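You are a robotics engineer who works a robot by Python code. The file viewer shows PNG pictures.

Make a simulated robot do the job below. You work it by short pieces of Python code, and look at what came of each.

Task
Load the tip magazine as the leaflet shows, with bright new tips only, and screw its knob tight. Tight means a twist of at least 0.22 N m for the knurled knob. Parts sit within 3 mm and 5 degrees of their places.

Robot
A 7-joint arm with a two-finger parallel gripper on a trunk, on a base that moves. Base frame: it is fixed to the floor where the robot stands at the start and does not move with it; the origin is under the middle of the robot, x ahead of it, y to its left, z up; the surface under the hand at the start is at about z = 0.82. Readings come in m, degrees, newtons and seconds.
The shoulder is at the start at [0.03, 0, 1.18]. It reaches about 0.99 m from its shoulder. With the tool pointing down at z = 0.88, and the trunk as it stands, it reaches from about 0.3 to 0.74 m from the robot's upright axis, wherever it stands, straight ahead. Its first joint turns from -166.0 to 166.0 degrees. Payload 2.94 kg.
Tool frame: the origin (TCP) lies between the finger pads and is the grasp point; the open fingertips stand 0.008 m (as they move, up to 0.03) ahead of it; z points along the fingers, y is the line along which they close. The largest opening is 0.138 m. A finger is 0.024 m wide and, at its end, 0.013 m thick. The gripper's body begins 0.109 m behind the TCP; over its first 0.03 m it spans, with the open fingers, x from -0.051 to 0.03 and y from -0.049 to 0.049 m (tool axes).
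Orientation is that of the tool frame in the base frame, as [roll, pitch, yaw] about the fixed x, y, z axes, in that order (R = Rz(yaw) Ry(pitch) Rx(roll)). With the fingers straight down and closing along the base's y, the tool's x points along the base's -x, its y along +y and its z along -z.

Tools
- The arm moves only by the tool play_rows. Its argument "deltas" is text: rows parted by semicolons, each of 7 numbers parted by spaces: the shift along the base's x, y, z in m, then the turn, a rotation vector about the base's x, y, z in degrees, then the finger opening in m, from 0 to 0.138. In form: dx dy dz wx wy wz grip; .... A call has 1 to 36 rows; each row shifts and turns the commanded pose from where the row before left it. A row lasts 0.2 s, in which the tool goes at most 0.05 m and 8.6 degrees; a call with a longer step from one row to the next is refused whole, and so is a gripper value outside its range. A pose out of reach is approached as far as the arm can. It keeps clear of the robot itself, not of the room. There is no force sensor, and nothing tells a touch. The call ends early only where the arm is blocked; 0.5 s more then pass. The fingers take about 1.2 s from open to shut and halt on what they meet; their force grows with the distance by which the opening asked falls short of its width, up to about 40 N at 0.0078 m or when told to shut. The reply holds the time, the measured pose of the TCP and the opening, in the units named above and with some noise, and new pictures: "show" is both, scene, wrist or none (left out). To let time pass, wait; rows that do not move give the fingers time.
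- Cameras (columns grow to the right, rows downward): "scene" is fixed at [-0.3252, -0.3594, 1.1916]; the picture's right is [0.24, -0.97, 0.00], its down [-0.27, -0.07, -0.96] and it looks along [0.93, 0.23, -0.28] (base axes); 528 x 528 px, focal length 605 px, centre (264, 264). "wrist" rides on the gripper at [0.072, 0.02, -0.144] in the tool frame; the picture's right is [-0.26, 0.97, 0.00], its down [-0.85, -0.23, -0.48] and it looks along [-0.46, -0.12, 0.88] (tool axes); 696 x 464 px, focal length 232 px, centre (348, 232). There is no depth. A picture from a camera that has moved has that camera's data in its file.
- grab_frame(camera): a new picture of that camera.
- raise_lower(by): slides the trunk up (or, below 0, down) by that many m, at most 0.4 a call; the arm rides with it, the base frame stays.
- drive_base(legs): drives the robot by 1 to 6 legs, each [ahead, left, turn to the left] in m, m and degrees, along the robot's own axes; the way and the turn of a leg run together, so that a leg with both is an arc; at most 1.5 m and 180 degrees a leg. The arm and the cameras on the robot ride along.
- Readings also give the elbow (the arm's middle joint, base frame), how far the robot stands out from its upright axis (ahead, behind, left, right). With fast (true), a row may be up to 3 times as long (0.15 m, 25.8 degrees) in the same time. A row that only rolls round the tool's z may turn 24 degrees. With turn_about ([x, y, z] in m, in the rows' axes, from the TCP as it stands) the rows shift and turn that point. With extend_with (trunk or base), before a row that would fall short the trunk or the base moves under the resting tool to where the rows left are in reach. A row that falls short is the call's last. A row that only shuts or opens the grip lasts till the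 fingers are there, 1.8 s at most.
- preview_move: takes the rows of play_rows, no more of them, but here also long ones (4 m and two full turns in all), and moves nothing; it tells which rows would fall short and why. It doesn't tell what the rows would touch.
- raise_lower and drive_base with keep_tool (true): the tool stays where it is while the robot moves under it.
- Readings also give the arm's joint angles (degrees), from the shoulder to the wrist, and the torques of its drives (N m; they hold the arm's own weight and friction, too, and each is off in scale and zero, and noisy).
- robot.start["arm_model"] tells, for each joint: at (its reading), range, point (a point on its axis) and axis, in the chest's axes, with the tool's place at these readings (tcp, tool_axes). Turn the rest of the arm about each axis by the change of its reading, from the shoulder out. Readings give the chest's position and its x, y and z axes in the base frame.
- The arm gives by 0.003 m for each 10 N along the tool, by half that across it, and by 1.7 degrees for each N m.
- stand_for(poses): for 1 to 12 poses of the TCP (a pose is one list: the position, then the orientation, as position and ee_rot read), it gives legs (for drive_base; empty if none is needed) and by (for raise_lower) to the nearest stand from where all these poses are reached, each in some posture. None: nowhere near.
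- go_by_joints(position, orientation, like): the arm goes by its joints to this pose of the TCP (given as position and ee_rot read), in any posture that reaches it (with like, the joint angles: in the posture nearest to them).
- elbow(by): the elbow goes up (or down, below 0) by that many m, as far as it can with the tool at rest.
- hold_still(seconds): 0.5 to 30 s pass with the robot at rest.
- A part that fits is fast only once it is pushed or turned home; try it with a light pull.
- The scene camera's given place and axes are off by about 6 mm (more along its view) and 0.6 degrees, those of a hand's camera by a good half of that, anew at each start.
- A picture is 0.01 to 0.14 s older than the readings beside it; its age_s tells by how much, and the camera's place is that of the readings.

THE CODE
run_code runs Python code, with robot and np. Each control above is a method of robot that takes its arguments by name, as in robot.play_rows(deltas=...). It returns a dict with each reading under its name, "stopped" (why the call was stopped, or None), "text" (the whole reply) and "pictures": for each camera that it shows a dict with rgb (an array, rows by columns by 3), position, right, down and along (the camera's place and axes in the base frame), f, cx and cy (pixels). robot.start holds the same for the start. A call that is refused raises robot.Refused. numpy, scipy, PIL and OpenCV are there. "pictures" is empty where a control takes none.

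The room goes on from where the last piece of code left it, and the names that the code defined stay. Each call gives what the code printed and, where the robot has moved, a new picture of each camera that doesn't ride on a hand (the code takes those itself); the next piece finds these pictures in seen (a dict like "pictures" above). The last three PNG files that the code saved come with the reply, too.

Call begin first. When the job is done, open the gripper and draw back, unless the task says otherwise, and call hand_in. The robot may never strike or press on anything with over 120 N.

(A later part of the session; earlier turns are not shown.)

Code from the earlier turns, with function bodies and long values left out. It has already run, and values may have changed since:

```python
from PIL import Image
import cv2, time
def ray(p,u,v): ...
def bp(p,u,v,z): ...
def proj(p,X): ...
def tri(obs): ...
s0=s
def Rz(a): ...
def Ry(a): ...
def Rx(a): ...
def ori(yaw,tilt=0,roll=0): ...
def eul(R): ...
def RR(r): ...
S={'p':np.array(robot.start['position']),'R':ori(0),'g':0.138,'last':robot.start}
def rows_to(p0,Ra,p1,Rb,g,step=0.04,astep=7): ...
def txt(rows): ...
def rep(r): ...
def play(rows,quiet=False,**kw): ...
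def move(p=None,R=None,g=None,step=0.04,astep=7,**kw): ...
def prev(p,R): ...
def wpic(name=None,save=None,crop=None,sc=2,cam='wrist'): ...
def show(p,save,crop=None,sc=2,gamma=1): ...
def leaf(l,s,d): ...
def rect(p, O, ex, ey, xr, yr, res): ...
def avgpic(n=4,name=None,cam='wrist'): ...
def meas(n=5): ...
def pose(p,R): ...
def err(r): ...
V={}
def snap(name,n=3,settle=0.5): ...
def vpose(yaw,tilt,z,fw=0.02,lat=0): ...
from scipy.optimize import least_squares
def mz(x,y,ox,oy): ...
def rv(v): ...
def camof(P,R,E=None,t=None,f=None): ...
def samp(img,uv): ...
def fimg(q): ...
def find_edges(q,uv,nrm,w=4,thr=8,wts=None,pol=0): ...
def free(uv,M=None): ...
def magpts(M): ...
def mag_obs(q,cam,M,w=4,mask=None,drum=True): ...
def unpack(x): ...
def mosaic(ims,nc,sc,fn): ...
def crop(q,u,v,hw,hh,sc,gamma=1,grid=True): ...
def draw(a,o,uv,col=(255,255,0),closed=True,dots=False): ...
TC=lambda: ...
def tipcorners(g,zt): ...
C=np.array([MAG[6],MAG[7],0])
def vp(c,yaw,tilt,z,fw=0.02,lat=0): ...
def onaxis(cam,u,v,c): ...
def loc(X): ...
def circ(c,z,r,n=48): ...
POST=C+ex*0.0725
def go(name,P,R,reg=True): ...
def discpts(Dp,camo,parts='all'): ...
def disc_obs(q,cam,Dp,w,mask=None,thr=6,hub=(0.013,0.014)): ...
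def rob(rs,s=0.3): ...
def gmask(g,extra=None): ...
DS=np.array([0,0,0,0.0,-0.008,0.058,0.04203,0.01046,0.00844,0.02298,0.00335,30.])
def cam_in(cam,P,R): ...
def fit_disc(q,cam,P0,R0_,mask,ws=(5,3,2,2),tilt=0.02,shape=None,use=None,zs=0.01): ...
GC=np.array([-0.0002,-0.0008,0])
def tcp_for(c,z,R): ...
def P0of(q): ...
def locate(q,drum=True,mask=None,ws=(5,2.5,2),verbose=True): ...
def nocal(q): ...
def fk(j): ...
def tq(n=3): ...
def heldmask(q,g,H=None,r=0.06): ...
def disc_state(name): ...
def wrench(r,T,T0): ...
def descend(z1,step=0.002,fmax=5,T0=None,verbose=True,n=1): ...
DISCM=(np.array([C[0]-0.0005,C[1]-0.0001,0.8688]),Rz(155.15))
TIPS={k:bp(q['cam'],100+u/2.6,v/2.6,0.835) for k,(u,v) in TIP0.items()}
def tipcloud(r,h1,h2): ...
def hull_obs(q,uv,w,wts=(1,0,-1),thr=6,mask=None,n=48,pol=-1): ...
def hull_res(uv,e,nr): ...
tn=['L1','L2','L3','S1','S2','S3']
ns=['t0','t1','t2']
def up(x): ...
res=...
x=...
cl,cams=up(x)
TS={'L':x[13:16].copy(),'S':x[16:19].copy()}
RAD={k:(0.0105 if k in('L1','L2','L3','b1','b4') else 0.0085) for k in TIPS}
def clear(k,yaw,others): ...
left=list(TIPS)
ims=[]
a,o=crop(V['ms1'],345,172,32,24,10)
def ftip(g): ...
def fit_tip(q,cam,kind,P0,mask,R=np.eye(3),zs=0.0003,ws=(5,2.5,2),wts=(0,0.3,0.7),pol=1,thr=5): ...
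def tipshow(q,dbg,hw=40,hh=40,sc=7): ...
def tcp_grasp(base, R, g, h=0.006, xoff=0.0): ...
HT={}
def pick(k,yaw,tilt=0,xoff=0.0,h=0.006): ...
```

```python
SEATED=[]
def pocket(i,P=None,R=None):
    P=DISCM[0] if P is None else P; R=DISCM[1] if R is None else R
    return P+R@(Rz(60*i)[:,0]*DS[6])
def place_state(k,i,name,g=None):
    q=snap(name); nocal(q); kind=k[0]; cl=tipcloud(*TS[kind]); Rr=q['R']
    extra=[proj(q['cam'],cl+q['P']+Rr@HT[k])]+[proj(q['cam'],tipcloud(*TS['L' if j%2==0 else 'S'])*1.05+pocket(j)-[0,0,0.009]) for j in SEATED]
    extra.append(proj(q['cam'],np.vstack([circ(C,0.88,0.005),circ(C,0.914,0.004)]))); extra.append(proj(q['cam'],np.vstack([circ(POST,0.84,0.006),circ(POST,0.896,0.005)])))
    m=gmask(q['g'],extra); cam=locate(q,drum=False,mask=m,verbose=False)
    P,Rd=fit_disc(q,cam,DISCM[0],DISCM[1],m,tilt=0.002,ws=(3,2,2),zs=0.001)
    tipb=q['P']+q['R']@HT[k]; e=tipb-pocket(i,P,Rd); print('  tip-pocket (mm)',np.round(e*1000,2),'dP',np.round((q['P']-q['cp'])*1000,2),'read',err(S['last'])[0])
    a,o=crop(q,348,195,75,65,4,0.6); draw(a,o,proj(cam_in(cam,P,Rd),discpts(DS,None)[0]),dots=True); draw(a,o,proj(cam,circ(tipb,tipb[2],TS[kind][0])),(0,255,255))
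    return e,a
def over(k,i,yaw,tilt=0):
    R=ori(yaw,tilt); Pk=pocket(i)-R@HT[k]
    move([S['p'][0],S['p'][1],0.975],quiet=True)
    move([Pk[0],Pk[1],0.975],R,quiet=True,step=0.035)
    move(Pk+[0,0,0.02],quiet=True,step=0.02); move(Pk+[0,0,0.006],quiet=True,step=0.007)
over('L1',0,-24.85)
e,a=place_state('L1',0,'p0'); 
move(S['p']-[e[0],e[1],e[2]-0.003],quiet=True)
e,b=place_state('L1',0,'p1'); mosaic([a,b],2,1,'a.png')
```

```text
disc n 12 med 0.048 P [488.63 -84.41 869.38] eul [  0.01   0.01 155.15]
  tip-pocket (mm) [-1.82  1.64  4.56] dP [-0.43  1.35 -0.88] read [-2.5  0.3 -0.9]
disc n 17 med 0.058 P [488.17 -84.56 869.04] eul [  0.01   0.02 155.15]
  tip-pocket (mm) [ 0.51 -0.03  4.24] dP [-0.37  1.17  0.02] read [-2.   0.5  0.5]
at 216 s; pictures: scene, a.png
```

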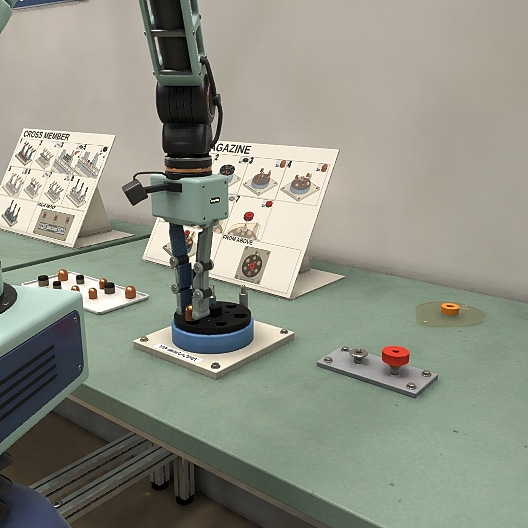

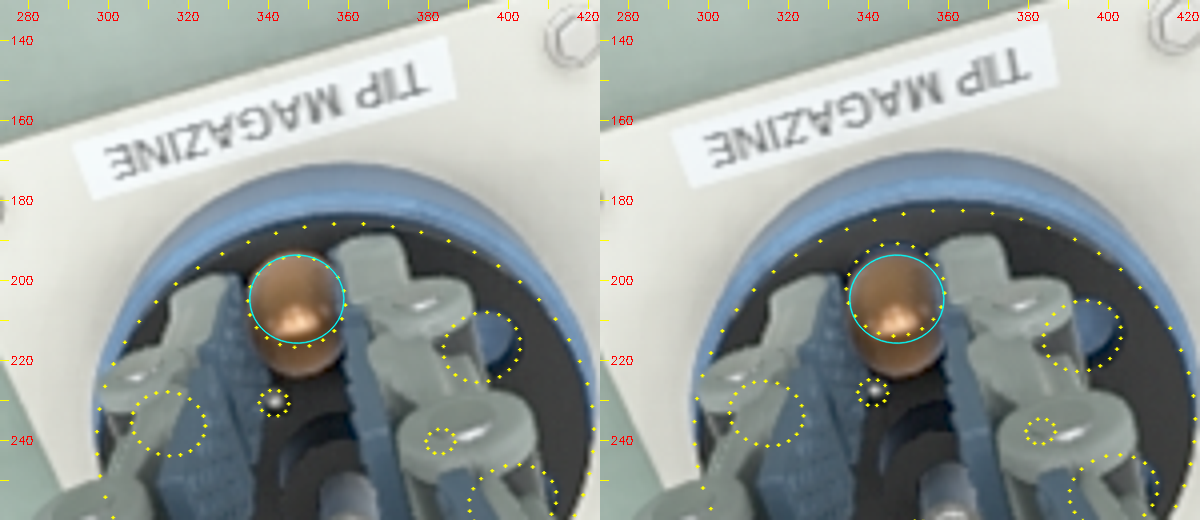

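```python
move(S['p']+[-0.0008,0.0002,-0.002],quiet=True)
z0=S['p'][2]-0.0022   # tip base level with the disc top
ok,T0=descend(z0-0.0042,0.0011,fmax=3)
e,b=place_state('L1',0,'p2'); Image.fromarray(b).save('a.png')
```

```text
z 0.9060 read [-1.2  1.   0.2] Fz -0.1 W [ 0.2 -0.1 -0.3] [-0.05  0.02  0.  ] g 0.0195
z 0.9049 read [-1.2  1.7 -0.9] Fz -0.5 W [ 0.9 -0.3 -0.8] [ 0.04  0.23 -0.01] g 0.0195
z 0.9038 read [-1.6  0.4 -0.2] Fz 0.1 W [ 1.7 -0.6 -0.5] [ 0.06  0.4  -0.01] g 0.0195
z 0.9027 read [-1.6  0.4  0.9] Fz 0.2 W [ 0.6 -0.3 -0.2] [-0.01  0.09 -0.01] g 0.0195
z 0.9016 read [-1.1  0.  -0.6] Fz -0.4 W [ 1.1 -0.2 -0.8] [0.1  0.25 0.  ] g 0.0195
z 0.9007 read [-1.1  0.4  0.9] Fz -0.2 W [ 1.3 -0.3 -0.6] [ 0.01  0.36 -0.01] g 0.0195
disc n 13 med 0.092 P [487.98 -84.33 868.95] eul [  0.01   0.01 155.15]
  tip-pocket (mm) [ 0.32 -0.02 -4.27] dP [ 0.03  1.22 -0.18] read [-1.1  0.4  0.9]
at 224 s; pictures: scene, a.png
```

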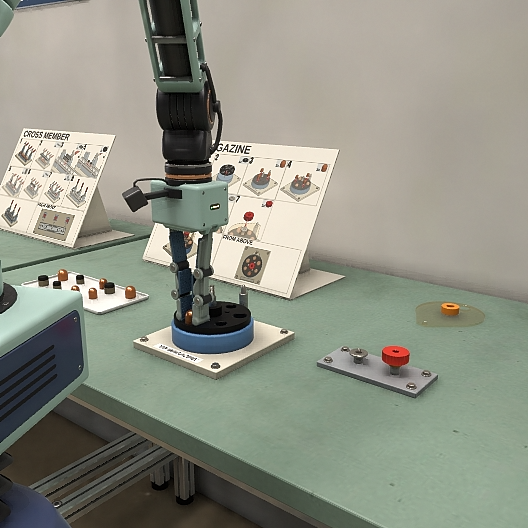

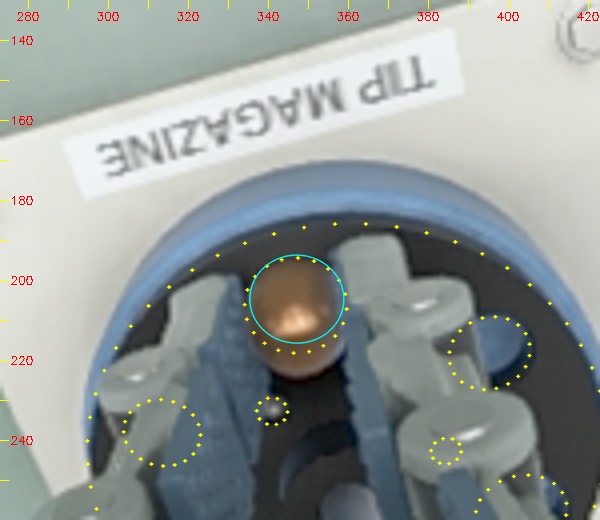

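```python
def release(k,i):
    d=0.020 if k[0]=='L' else 0.016
    play([[0,0,0,0,0,0,d+0.006]],quiet=True); robot.hold_still(seconds=0.5)
    q=snap(k+'r'); a=crop(q,348,205,50,45,5,0.6)[0]
    u=-S['R'][:,2]
    move(S['p']+u*0.02,step=0.007,quiet=True); move(S['p']+[0,0,0.975-S['p'][2]],step=0.025,quiet=True); SEATED.append(i)
    sp=avgpic(2,cam='scene'); b=crop(sp,213,315,50,45,5,0.7)[0]
    mosaic([a,b],2,1.4,'b.png')
move(S['p']+[0,0,-0.0005],quiet=True)
release('L1',0)
move([0.62,0.13,0.97],ori(-10,0),quiet=True)
pick('L2',20)
```

```text
above [ 2.04 -0.44 -0.13] 80 0.07 read [-1.4  1.5 -0.1]
down 0.003 Fz 0.5 [-2.8  0.1  1. ]
down 0 Fz 0.2 [-1.   0.2  0.1]
at [-0.33  0.99 -0.24] 65 0.14
width 0.0197 read [-1.   0.2  0.1]
in tool [-0.38 -0.97 35.92] 15 0.08 width 0.0197
at 241 s; pictures: scene, b.png, a.png
```

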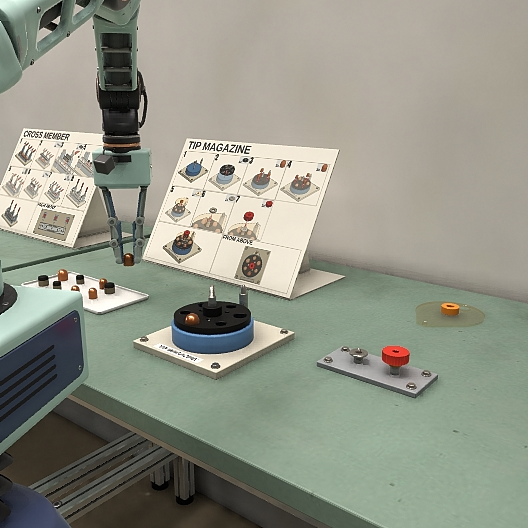

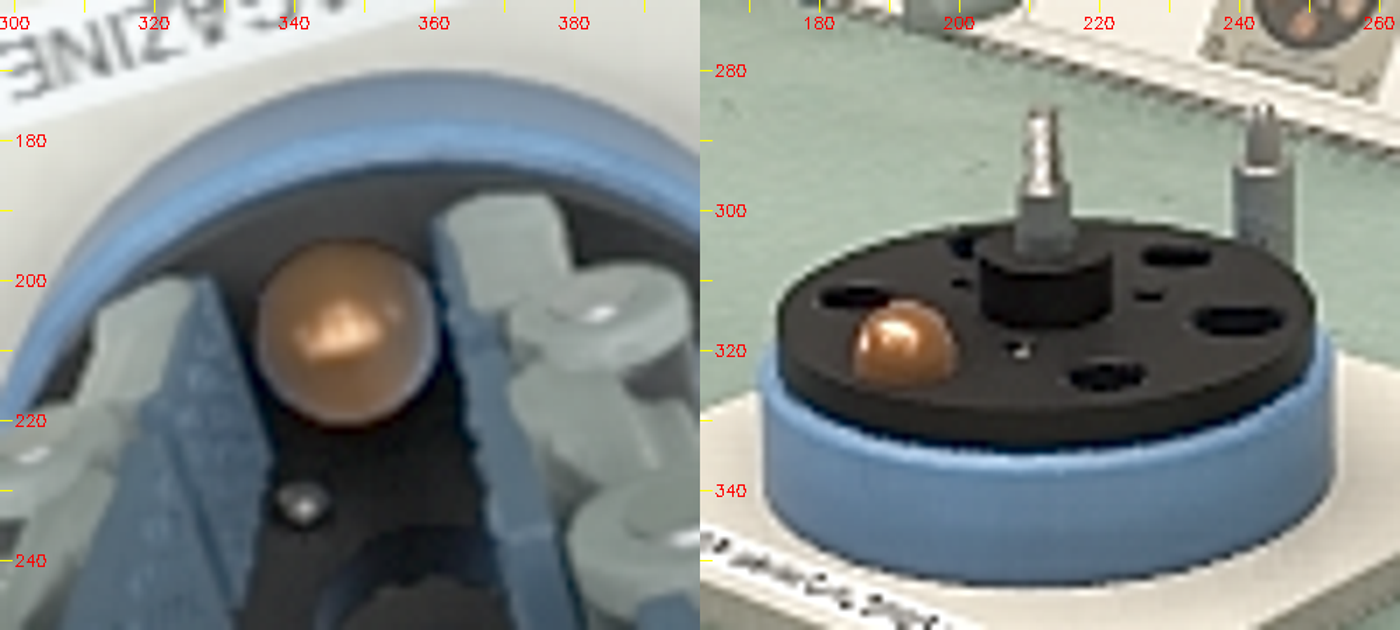

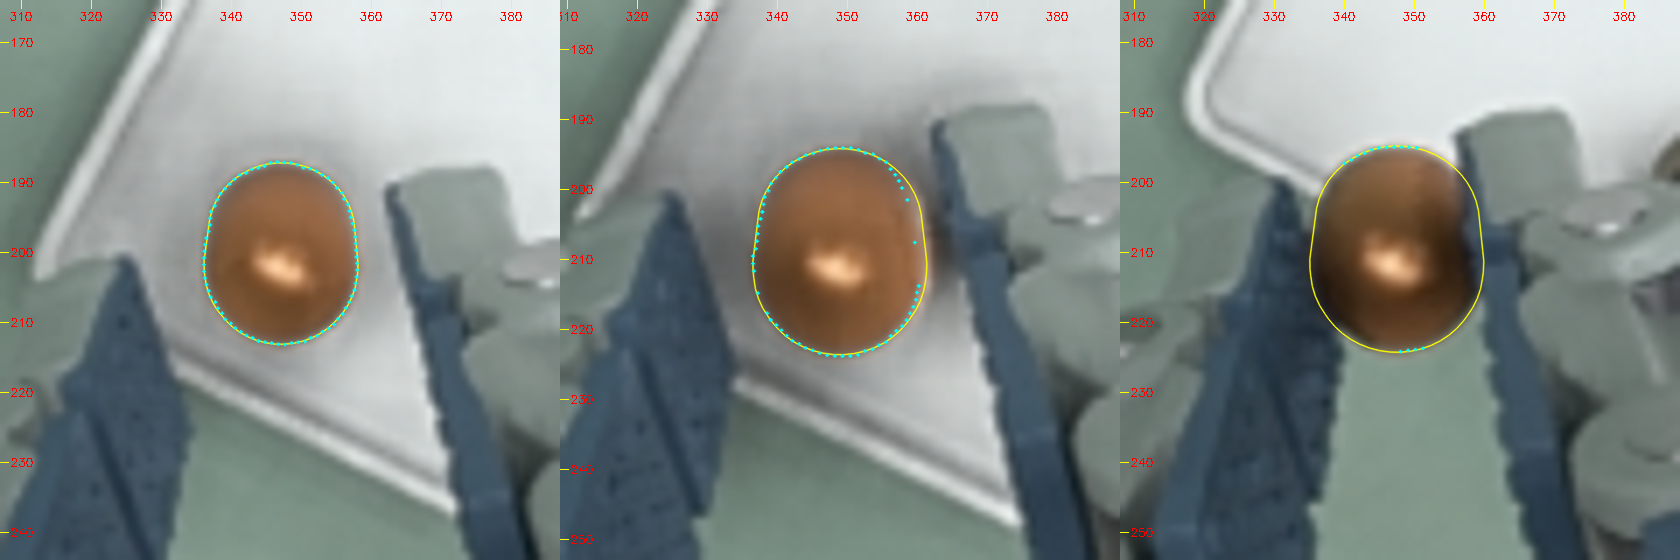

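```python
def insert(k,i,depth=0.0047):
    ims=[]
    e,a=place_state(k,i,k+'p0'); ims.append(a)
    move(S['p']-[0.8*e[0],0.8*e[1],e[2]-0.003],quiet=True)
    for it in range(3):
        e,a=place_state(k,i,k+'p1')
        if np.hypot(e[0],e[1])<0.0006: break
        move(S['p']-[0.6*e[0],0.6*e[1],0],quiet=True)
    ims.append(a)
    z0=S['p'][2]-e[2]; T0,r=tq(1)
    move(S['p']+[0,0,z0+0.001-S['p'][2]],quiet=True)
    ok,T0=descend(z0-depth,0.0012,fmax=3,T0=T0)
    e,a=place_state(k,i,k+'p2'); ims.append(a); mosaic(ims,3,0.9,'a.png')
    return e[2]<-0.003
over('L2',2,-84.85)
if insert('L2',2): release('L2',2)
```

```text
disc n 144 med 0.089 P [487.6  -83.97 869.09] eul [ -0.03  -0.01 154.95]
  tip-pocket (mm) [-0.71  0.32  6.03] dP [-0.55  0.44  0.3 ] read [-1.4  2.  -0.1]
disc n 144 med 0.114 P [487.57 -83.95 869.09] eul [ -0.04  -0.02 154.94]
  tip-pocket (mm) [-0.75  0.3   2.89] dP [-1.19  0.7   0.18] read [-3.5  0.2  0.4]
disc n 144 med 0.101 P [487.64 -83.96 869.11] eul [ -0.06  -0.03 154.96]
  tip-pocket (mm) [ 0.45 -0.46  2.71] dP [-0.35  0.12  0.01] read [-2.   0.1  0.1]
disc n 146 med 0.108 P [487.65 -83.9  869.15] eul [ -0.03   0.01 154.95]
  tip-pocket (mm) [-0.49 -0.74  3.57] dP [-1.02 -0.37  0.94] read [-2.4  0.3  1.1]
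z 0.9039 read [-1.5  0.1  0.7] Fz 0.0 W [0. 0. 0.] [-0.03  0.02  0.  ] g 0.0197
z 0.9027 read [-2.4 -0.7  0.7] Fz 0.3 W [-1.1  0.2  0.7] [-0.12 -0.21  0.01] g 0.0197
z 0.9015 read [-1.9 -0.3  0.3] Fz 0.2 W [-0.8 -0.   0.2] [-0.   -0.29  0.02] g 0.0197
z 0.9003 read [-1.6 -0.3  0.4] Fz 0.3 W [-1.   0.1  0.4] [ 0.01 -0.36  0.01] g 0.0197
z 0.8994 read [-1.3 -0.8  0.3] Fz 0.0 W [ 0.1 -0.2 -0.1] [ 0.02  0.02 -0.  ] g 0.0197
disc n 145 med 0.118 P [487.8  -83.76 869.18] eul [ -0.06  -0.02 155.22]
  tip-pocket (mm) [-0.68 -0.55 -5.79] dP [-1.16 -0.48 -0.15] read [-1.3 -0.8  0.4]
at 261 s; pictures: scene, a.png, b.png
```

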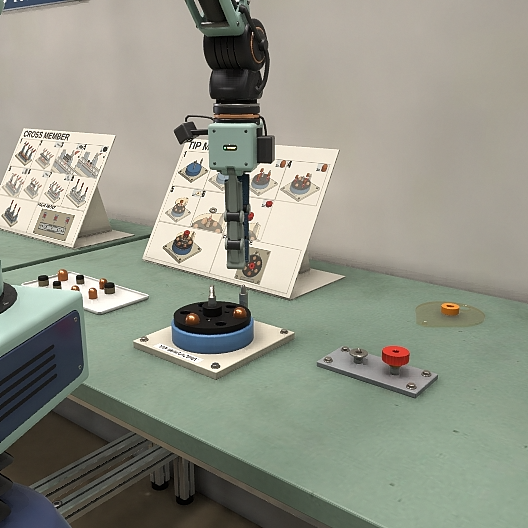

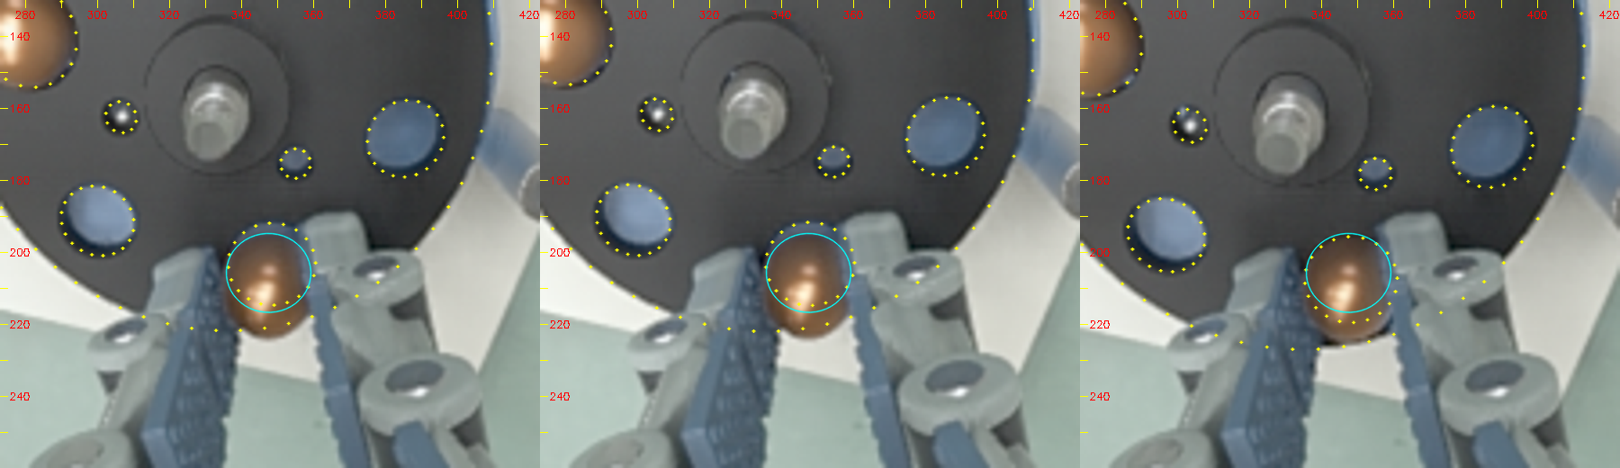

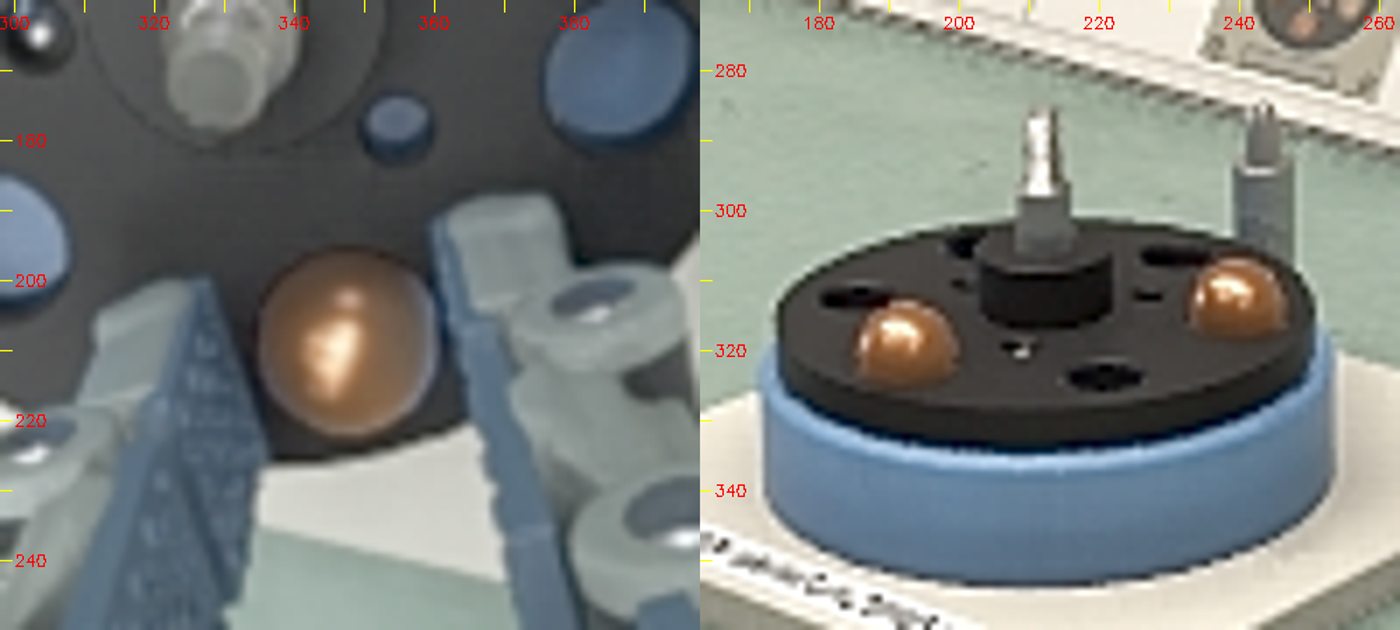

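```python
DISCM=(np.array([0.4877,-0.0838,0.8691]),Rz(155.2))
move([0.60,0.15,0.975],ori(0,5),quiet=True)
R=ori(15,13); Pg=tcp_grasp(TIPS['L3'],R,0.02,0.0065,0.005)
rows=rows_to(S['p'],S['R'],Pg-R[:,2]*0.085,R,0.029)+rows_to(Pg-R[:,2]*0.085,R,Pg+[0.004,0.002,-0.002],R,0.029,0.02)
t_=robot.preview_move(deltas=txt(rows))['text']; print(t_)
if 'every row' in t_: pick('L3',15,13,0.005,0.0065); print(S['last']['joint angles'])
```

```text
every row is in reach
above [0.52 0.69 0.09] 80 0.1 read [-1.  -1.2  2.1]
down 0.003 Fz 0.2 [-2.  -0.4  0.3]
down 0 Fz 0.2 [-1.9 -0.2  0.5]
at [ 1.53 -1.55  0.06] 60 0.15
width 0.0196 read [-1.9 -0.1  0.5]
in tool [ 5.38 -0.94 36.54] 19 0.07 width 0.0196
[-14.8, 67.7, 26.4, 49.1, -31.6, 55.7, 23.8]
at 276 s; pictures: scene, a.png
```

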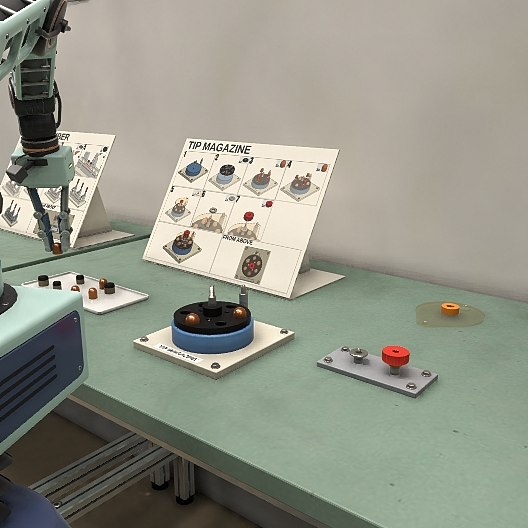

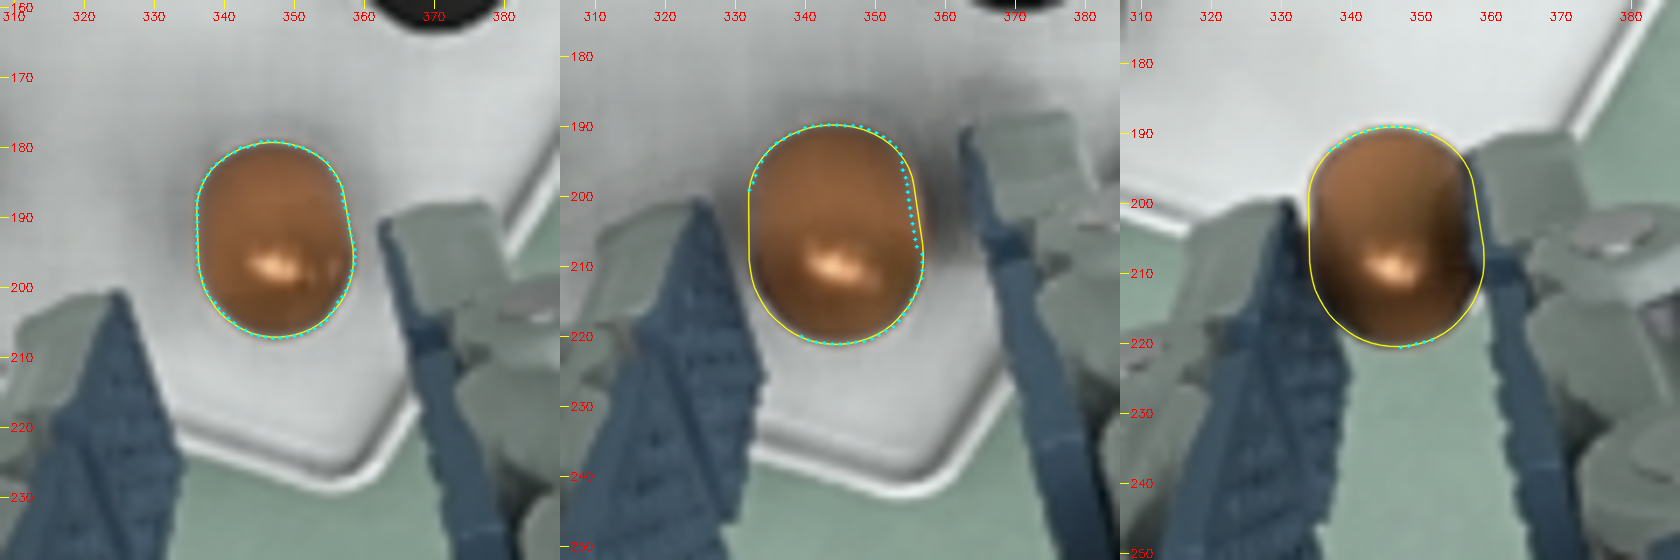

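```python
move(S['p']+[-0.03,-0.012,0.03],quiet=True)
over('L3',4,35.15,13)
if insert('L3',4,0.004): release('L3',4)
```

```text
disc n 120 med 0.107 P [486.96 -84.1  868.65] eul [ -0.04  -0.05 155.08]
  tip-pocket (mm) [-1.77  0.12  5.84] dP [-2.45 -0.23 -0.6 ] read [-1.3  0.2  0.3]
disc n 117 med 0.117 P [486.93 -84.04 868.6 ] eul [ -0.02  -0.01 155.15]
  tip-pocket (mm) [0.21 0.52 3.71] dP [-1.95  0.39  0.06] read [-1.6 -0.7  0.3]
z 0.9052 read [-2.3 -0.1 -0.6] Fz 0.7 W [ 1.3  0.4 -0.1] [-0.24  0.26 -0.04] g 0.0196
z 0.9040 read [-2.2 -0.9 -0.7] Fz 3.4 W [2.8 0.6 1.2] [-0.1   0.23 -0.03] g 0.0196
disc n 115 med 0.123 P [487.02 -84.01 868.59] eul [ -0.02  -0.01 155.15]
  tip-pocket (mm) [-0.15  0.58 -1.18] dP [-2.22  0.49  0.27] read [-2.2 -0.9 -0.7]
at 287 s; pictures: scene, a.png
```

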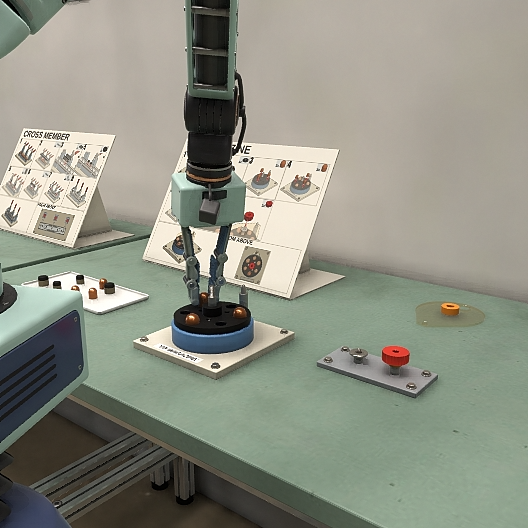

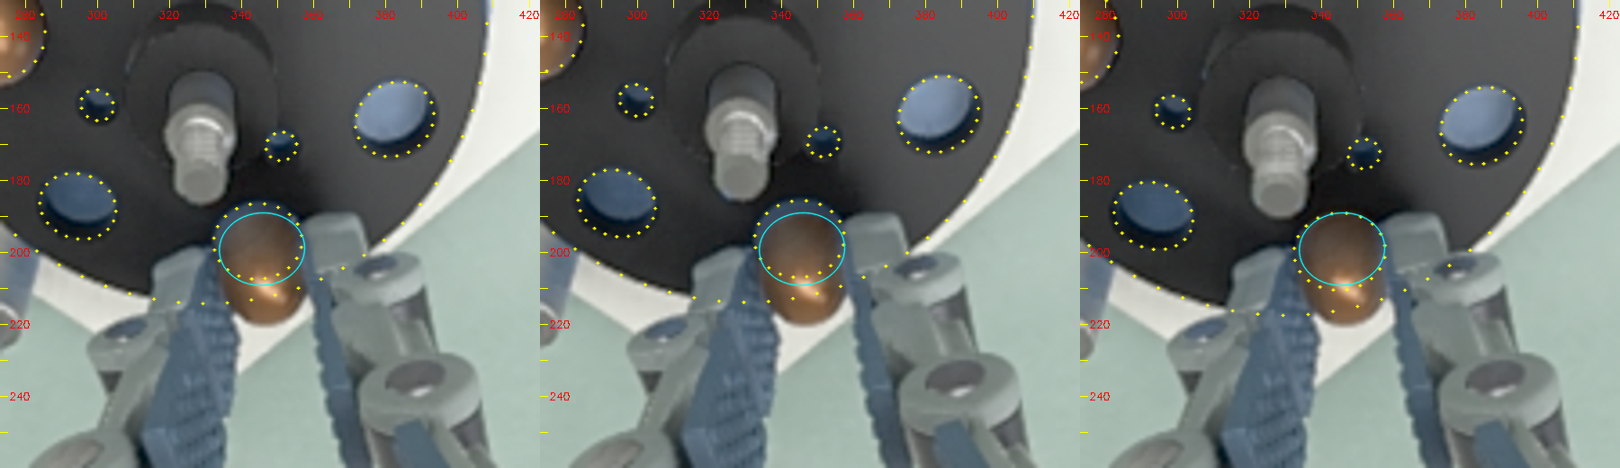

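```python
move(S['p']+[0.0008,-0.0002,0.0025],quiet=True)
e,a=place_state('L3',4,'x'); z0=S['p'][2]-e[2]
ok,T0=descend(z0-0.0045,0.001,fmax=3)
e,b=place_state('L3',4,'x'); mosaic([a,b],2,1,'a.png')
```

```text
disc n 115 med 0.103 P [486.95 -84.09 868.66] eul [ -0.03  -0.02 155.14]
  tip-pocket (mm) [-0.27  0.6   0.66] dP [-3.19  0.6  -0.32] read [-1.9  0.7  0.8]
z 0.9055 read [-2.3 -0.9  0.3] Fz -0.6 W [ 0.5 -0.1 -0.7] [0.08 0.1  0.04] g 0.0196
z 0.9045 read [-2.3 -0.9  1.3] Fz -0.3 W [-0.   0.1 -0.3] [-0.03 -0.01 -0.01] g 0.0196
z 0.9035 read [-2.6 -1.8  1. ] Fz 1.4 W [1.5 0.1 0.1] [ 0.    0.09 -0.  ] g 0.0196
z 0.9025 read [-1.6  0.5  0.8] Fz -0.5 W [ 0.1  0.2 -0.8] [-0.11 -0.07 -0.04] g 0.0196
z 0.9015 read [-1.8 -0.9 -1. ] Fz 0.1 W [ 0.5 -0.1  0. ] [0.03 0.16 0.03] g 0.0196
z 0.9013 read [-1.8 -0.9 -0.8] Fz -0.0 W [ 0.4 -0.1 -0. ] [0.07 0.12 0.04] g 0.0196
disc n 114 med 0.129 P [486.96 -84.06 868.47] eul [ -0.03  -0.02 155.3 ]
  tip-pocket (mm) [ 0.23  0.74 -4.92] dP [-2.74  0.87 -0.93] read [-1.8 -0.9 -0.8]
at 295 s; pictures: scene, a.png
```

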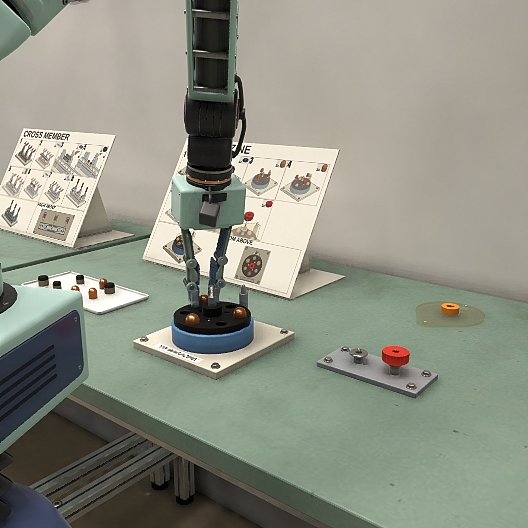

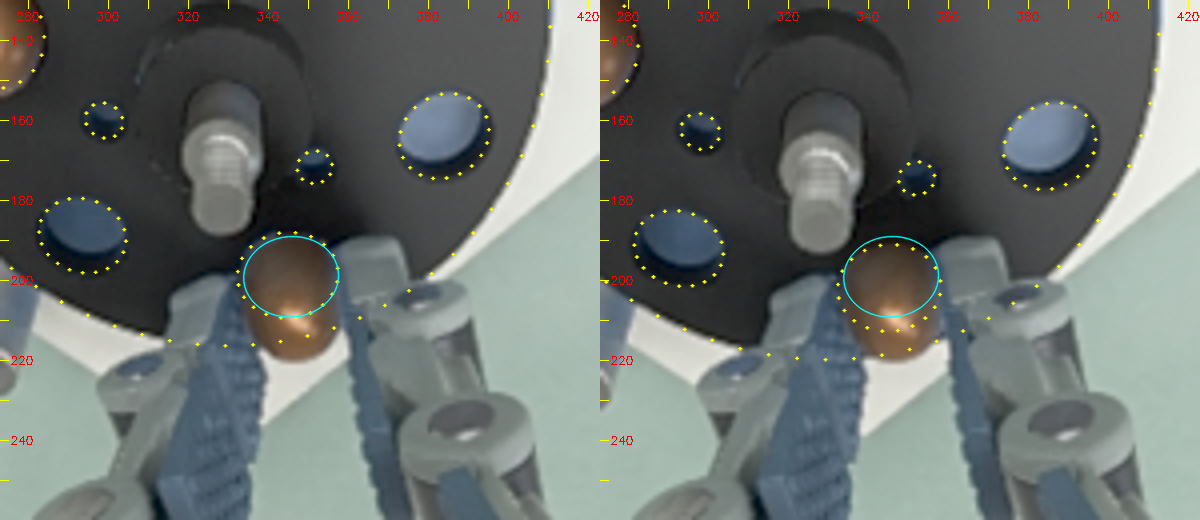

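```python
release('L3',4)
move([0.61,0.2,0.975],ori(0,0),quiet=True)
pick('S2',-25)
```

```text
above [ 0.82 -0.36 -0.29] 69 0.11 read [-0.6  0.5 -0.3]
down 0.003 Fz 0.1 [-2.3  0.7 -0.4]
down 0 Fz -0.1 [ 0.1 -1.9  0.4]
at [-0.2   0.69 -0.39] 60 0.19
width 0.0159 read [ 0.1 -1.9  0.4]
in tool [ 0.11 -0.95 35.57] 7 0.05 width 0.0159
at 312 s; pictures: scene, b.png, a.png
```

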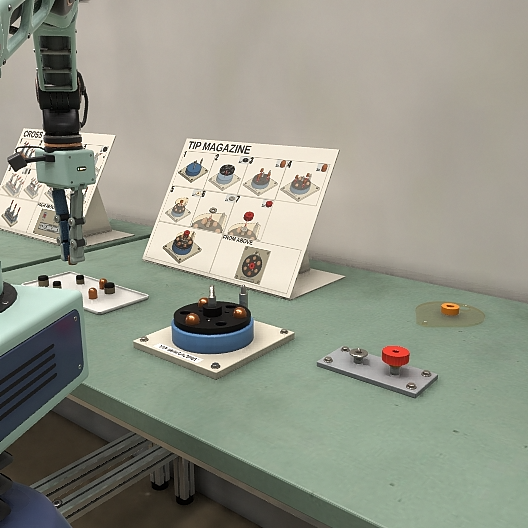

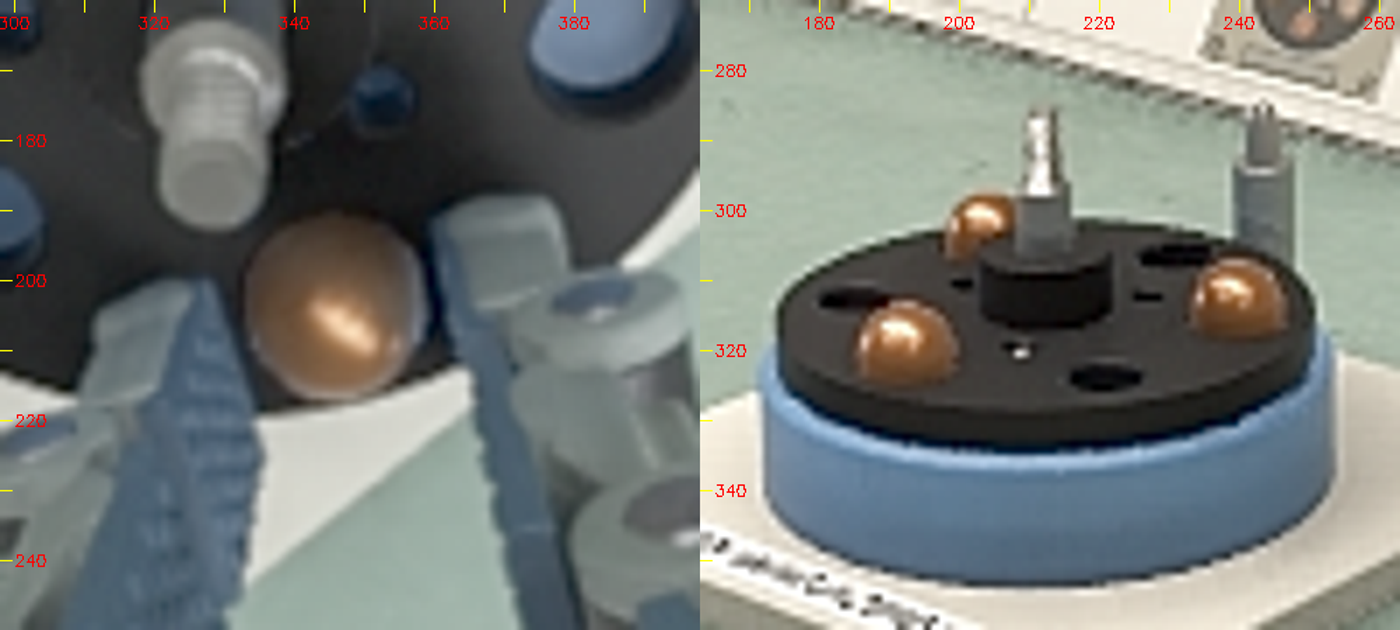

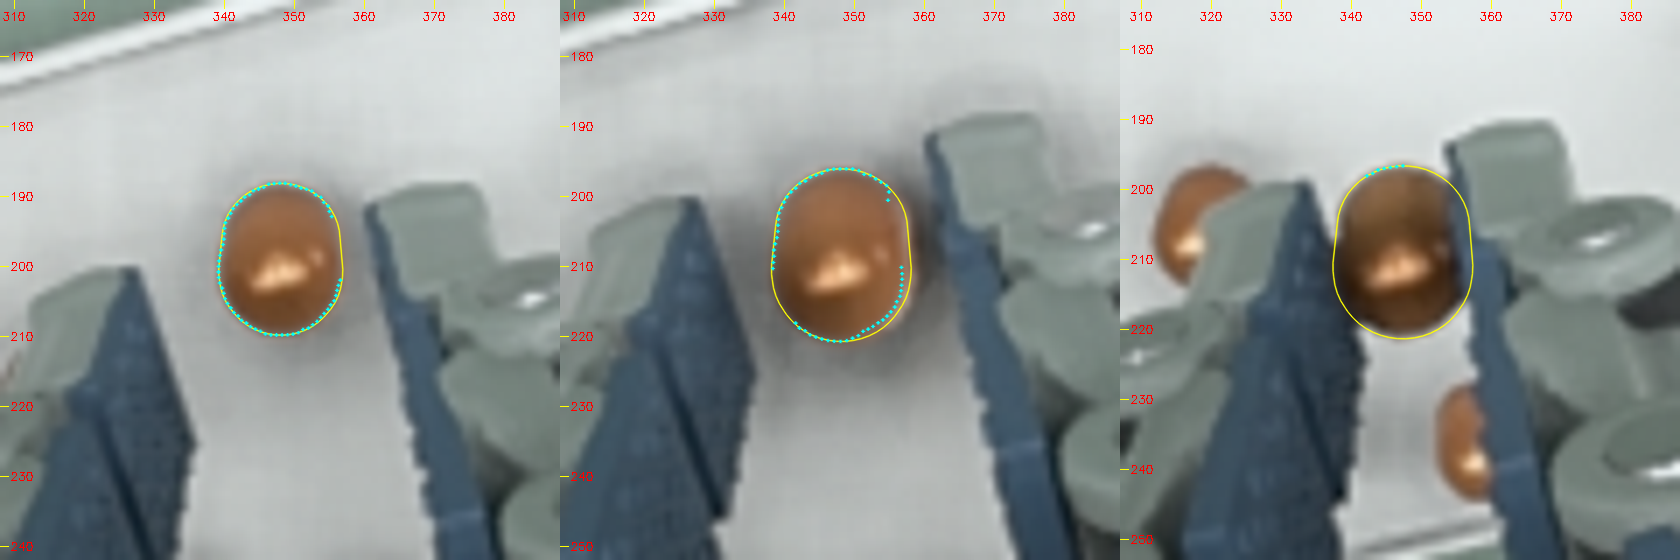

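```python
over('S2',3,-24.85)
if insert('S2',3): release('S2',3)
```

```text
disc n 106 med 0.109 P [487.25 -83.6  869.16] eul [ -0.07  -0.01 155.34]
  tip-pocket (mm) [-0.06  0.47  4.8 ] dP [-0.39  0.72 -1.15] read [-0.1 -1.4 -0.9]
disc n 106 med 0.131 P [487.2  -83.62 869.17] eul [ -0.05  -0.01 155.31]
  tip-pocket (mm) [-0.16  0.56  3.17] dP [-0.61  1.16 -0.97] read [-0.9 -0.6  0.5]
z 0.9055 read [-0.2 -0.3 -0.9] Fz -0.5 W [ 1.   0.1 -0.7] [-0.02  0.27  0.01] g 0.0157
z 0.9043 read [-0.3  0.2 -0.4] Fz -0.5 W [ 0.8 -0.2 -0.7] [ 0.02  0.2  -0.01] g 0.0157
z 0.9031 read [-0.4 -0.1 -1.3] Fz 2.6 W [ 3.5 -1.2  1.3] [0.05 0.74 0.02] g 0.0157
z 0.9019 read [-0.2 -0.2 -0.4] Fz 6.4 W [ 2.8 -2.1  4.7] [-0.08  0.46  0.  ] g 0.0157
disc n 104 med 0.114 P [487.26 -83.67 869.2 ] eul [ -0.08   0.   156.31]
  tip-pocket (mm) [ 0.26 -0.27 -4.01] dP [ 0.16  0.96 -1.14] read [-0.  -0.9 -0.7]
at 328 s; pictures: scene, a.png, b.png
```

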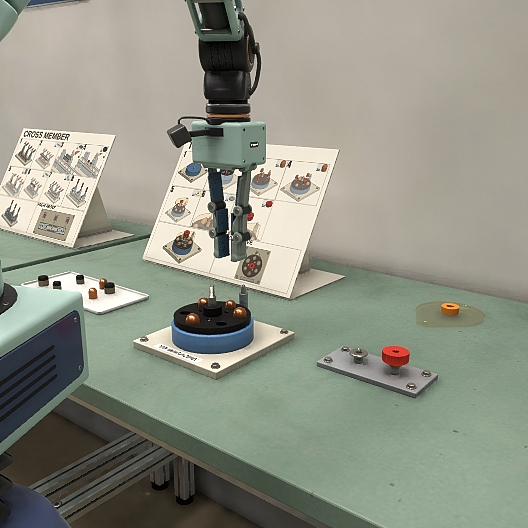

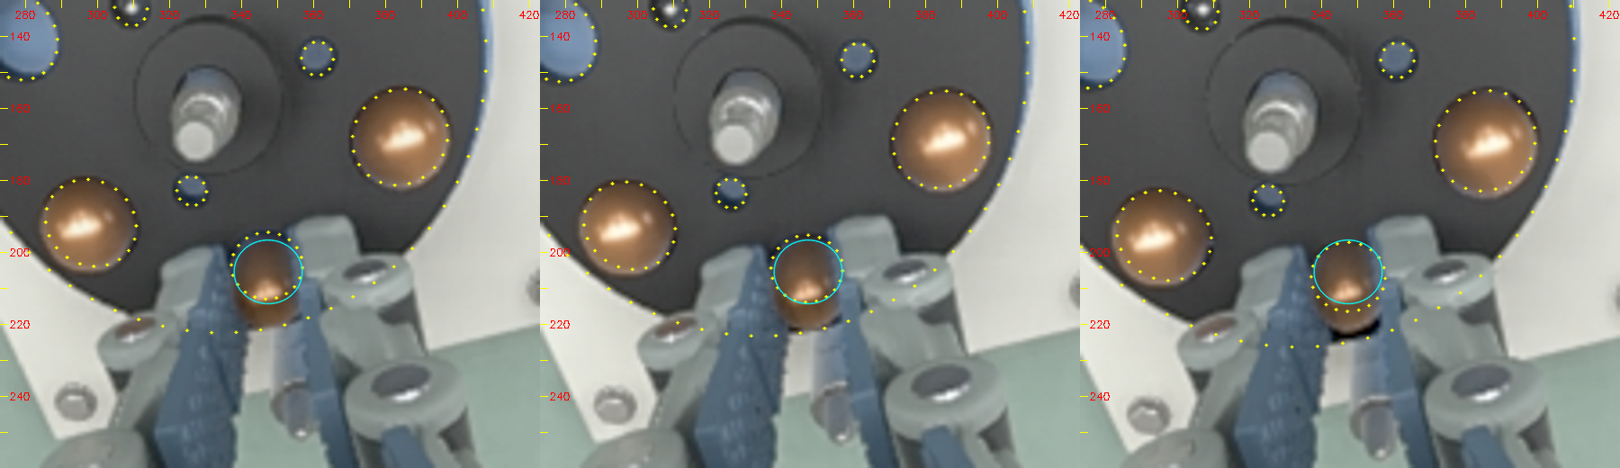

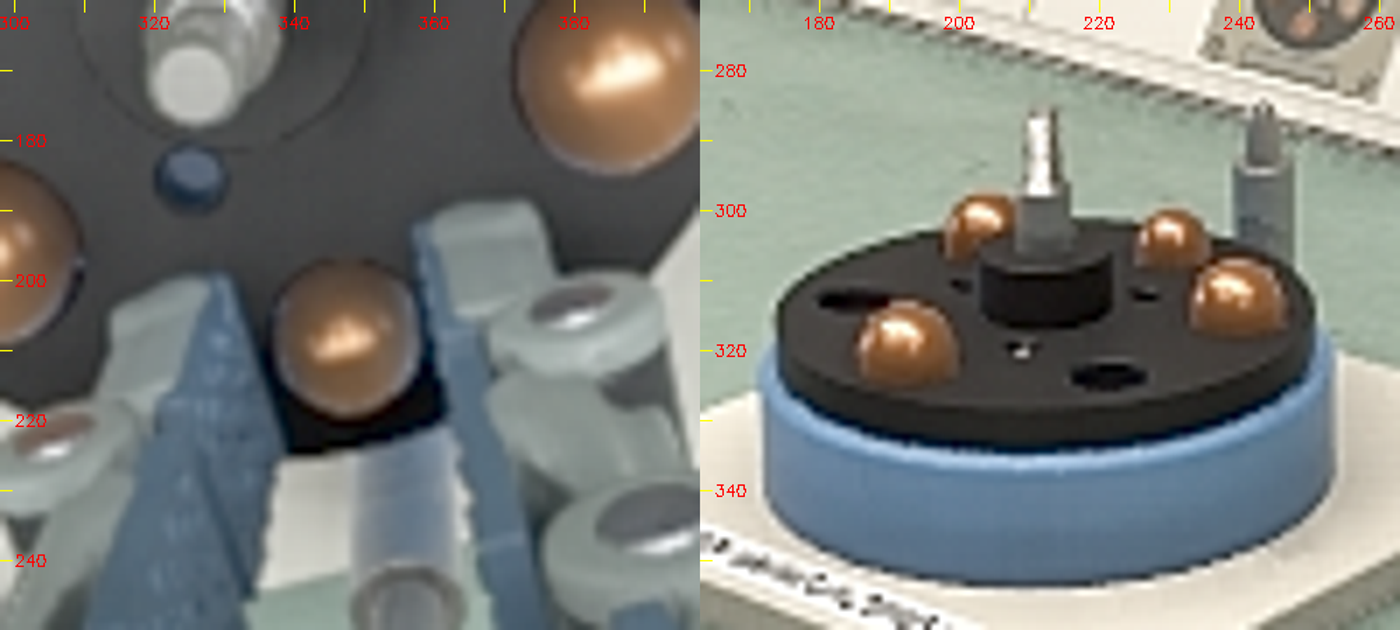

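```python
DISCM=(np.array([0.4873,-0.0837,0.8691]),Rz(156.2))
left=['S1','S3','b1','b2','b3','b4']
print([(y,round(clear('S1',y,left))) for y in range(-85,96,15)])
move([0.61,0.18,0.975],ori(-25,0),quiet=True)
pick('S1',-25)
```

```text
[(-85, -1), (-70, 4), (-55, 10), (-40, 14), (-25, 16), (-10, 15), (5, 11), (20, 5), (35, -1), (50, -1), (65, 1), (80, 0), (95, -1)]
above [ 0.64  2.78 -0.25] 58 0.1 read [-0.5 -0.8  1.1]
down 0.003 Fz 0.4 [-1.2 -0.7 -0.4]
down 0 Fz -0.1 [-1.4  0.5  0.1]
at [-0.31 -2.61 -0.29] 57 0.23
width 0.0156 read [-1.4  0.5  0. ]
in tool [-1.31 -1.17 35.41] 6 0.09 width 0.0156
at 341 s; pictures: scene, a.png
```

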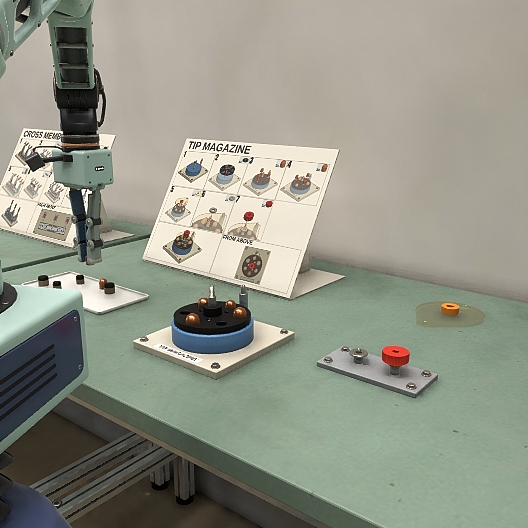

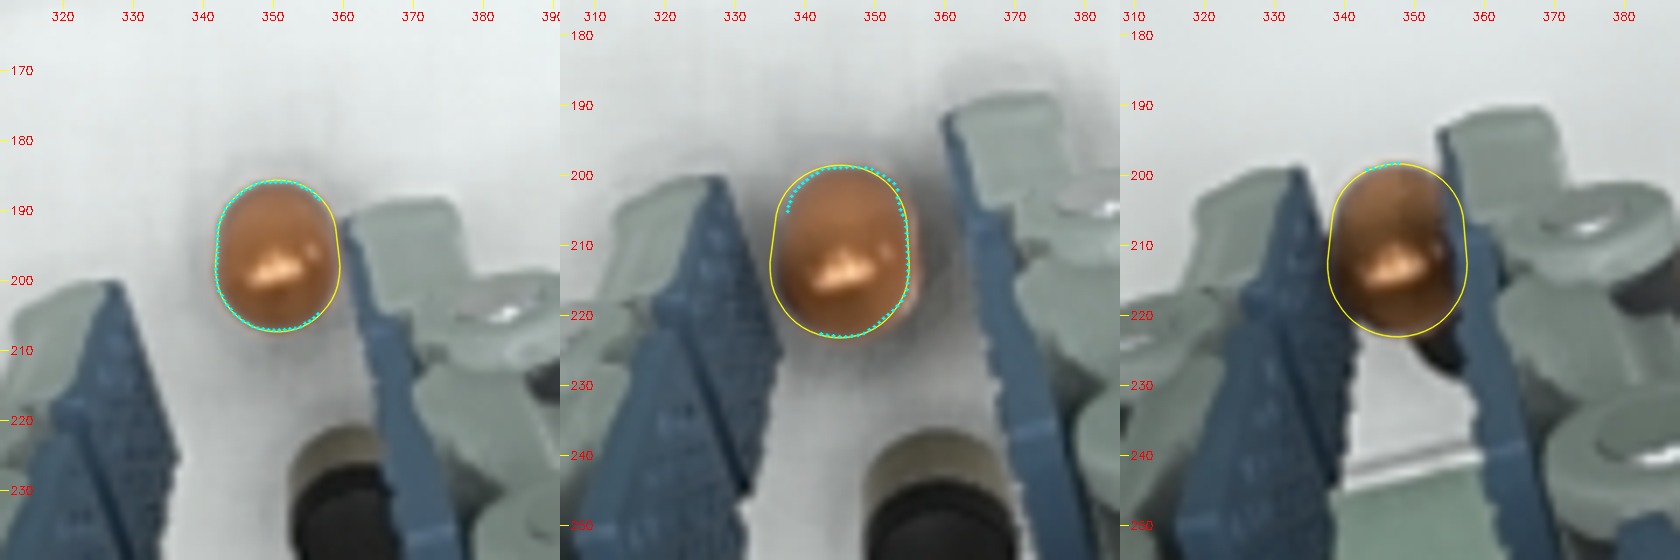

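```python
HT['S1'][1]=-0.00095
over('S1',1,-143.8); print(S['last']['joint angles'])
def insert(k,i,depth=0.0045):
    ims=[]
    e,a=place_state(k,i,k+'p0'); ims.append(a)
    move(S['p']-[0.8*e[0],0.8*e[1],e[2]-0.003],quiet=True)
    for it in range(3):
        e,a=place_state(k,i,k+'p1')
        if np.hypot(e[0],e[1])<0.0006: break
        move(S['p']-[0.6*e[0],0.6*e[1],0],quiet=True)
    ims.append(a)
    z0=S['p'][2]-e[2]; T0,r=tq(1)
    move(S['p']+[0,0,z0+0.001-S['p'][2]],quiet=True)
    ok,T0=descend(z0-depth,0.0011,fmax=3,T0=T0)
    e,a=place_state(k,i,k+'p2'); ims.append(a); mosaic(ims,3,0.9,'a.png')
    return e[2]<-0.0035
if insert('S1',1): release('S1',1)
```

```text
[10.5, 33.2, -5.0, 115.3, 5.5, 31.5, 124.5]
disc n 86 med 0.153 P [487.98 -83.89 869.62] eul [  0.02   0.03 156.28]
  tip-pocket (mm) [-0.24 -1.84  5.28] dP [ 0.44 -2.11 -0.19] read [-0.7 -1.6 -0.5]
disc n 81 med 0.150 P [487.91 -83.81 869.42] eul [ -0.01   0.01 156.36]
  tip-pocket (mm) [-0.46 -0.9   3.47] dP [ 0.   -2.61  0.06] read [-0.1 -2.2 -1.1]
disc n 82 med 0.125 P [487.87 -83.8  869.39] eul [  0.     0.01 156.3 ]
  tip-pocket (mm) [-0.6   0.    3.48] dP [-0.47 -2.21  0.05] read [-1.8 -1.8 -0.5]
z 0.9047 read [ 0.4 -0.7 -0.8] Fz -1.0 W [ 0.7 -0.2 -1.3] [ 0.04  0.15 -0.  ] g 0.0156
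z 0.9036 read [-1.2 -0.4 -0.8] Fz -0.6 W [ 0.5 -0.1 -0.7] [-0.01  0.12 -0.01] g 0.0156
z 0.9025 read [-0.2 -2.   0.4] Fz -0.3 W [ 0.4  0.  -0.3] [-0.01  0.15 -0.  ] g 0.0156
z 0.9014 read [-0.9 -2.  -1.6] Fz -1.1 W [ 0.6 -0.2 -1. ] [ 0.07  0.26 -0.  ] g 0.0156
z 0.9003 read [-2.  -0.7 -0.8] Fz -0.6 W [ 0.4 -0.  -0.6] [-0.04  0.13 -0.02] g 0.0156
disc n 85 med 0.140 P [488.41 -83.74 869.62] eul [  0.02   0.03 156.42]
  tip-pocket (mm) [-0.85 -0.04 -5.71] dP [-0.14 -2.26 -0.93] read [-2.  -0.7 -0.8]
at 360 s; pictures: scene, a.png, b.png
```

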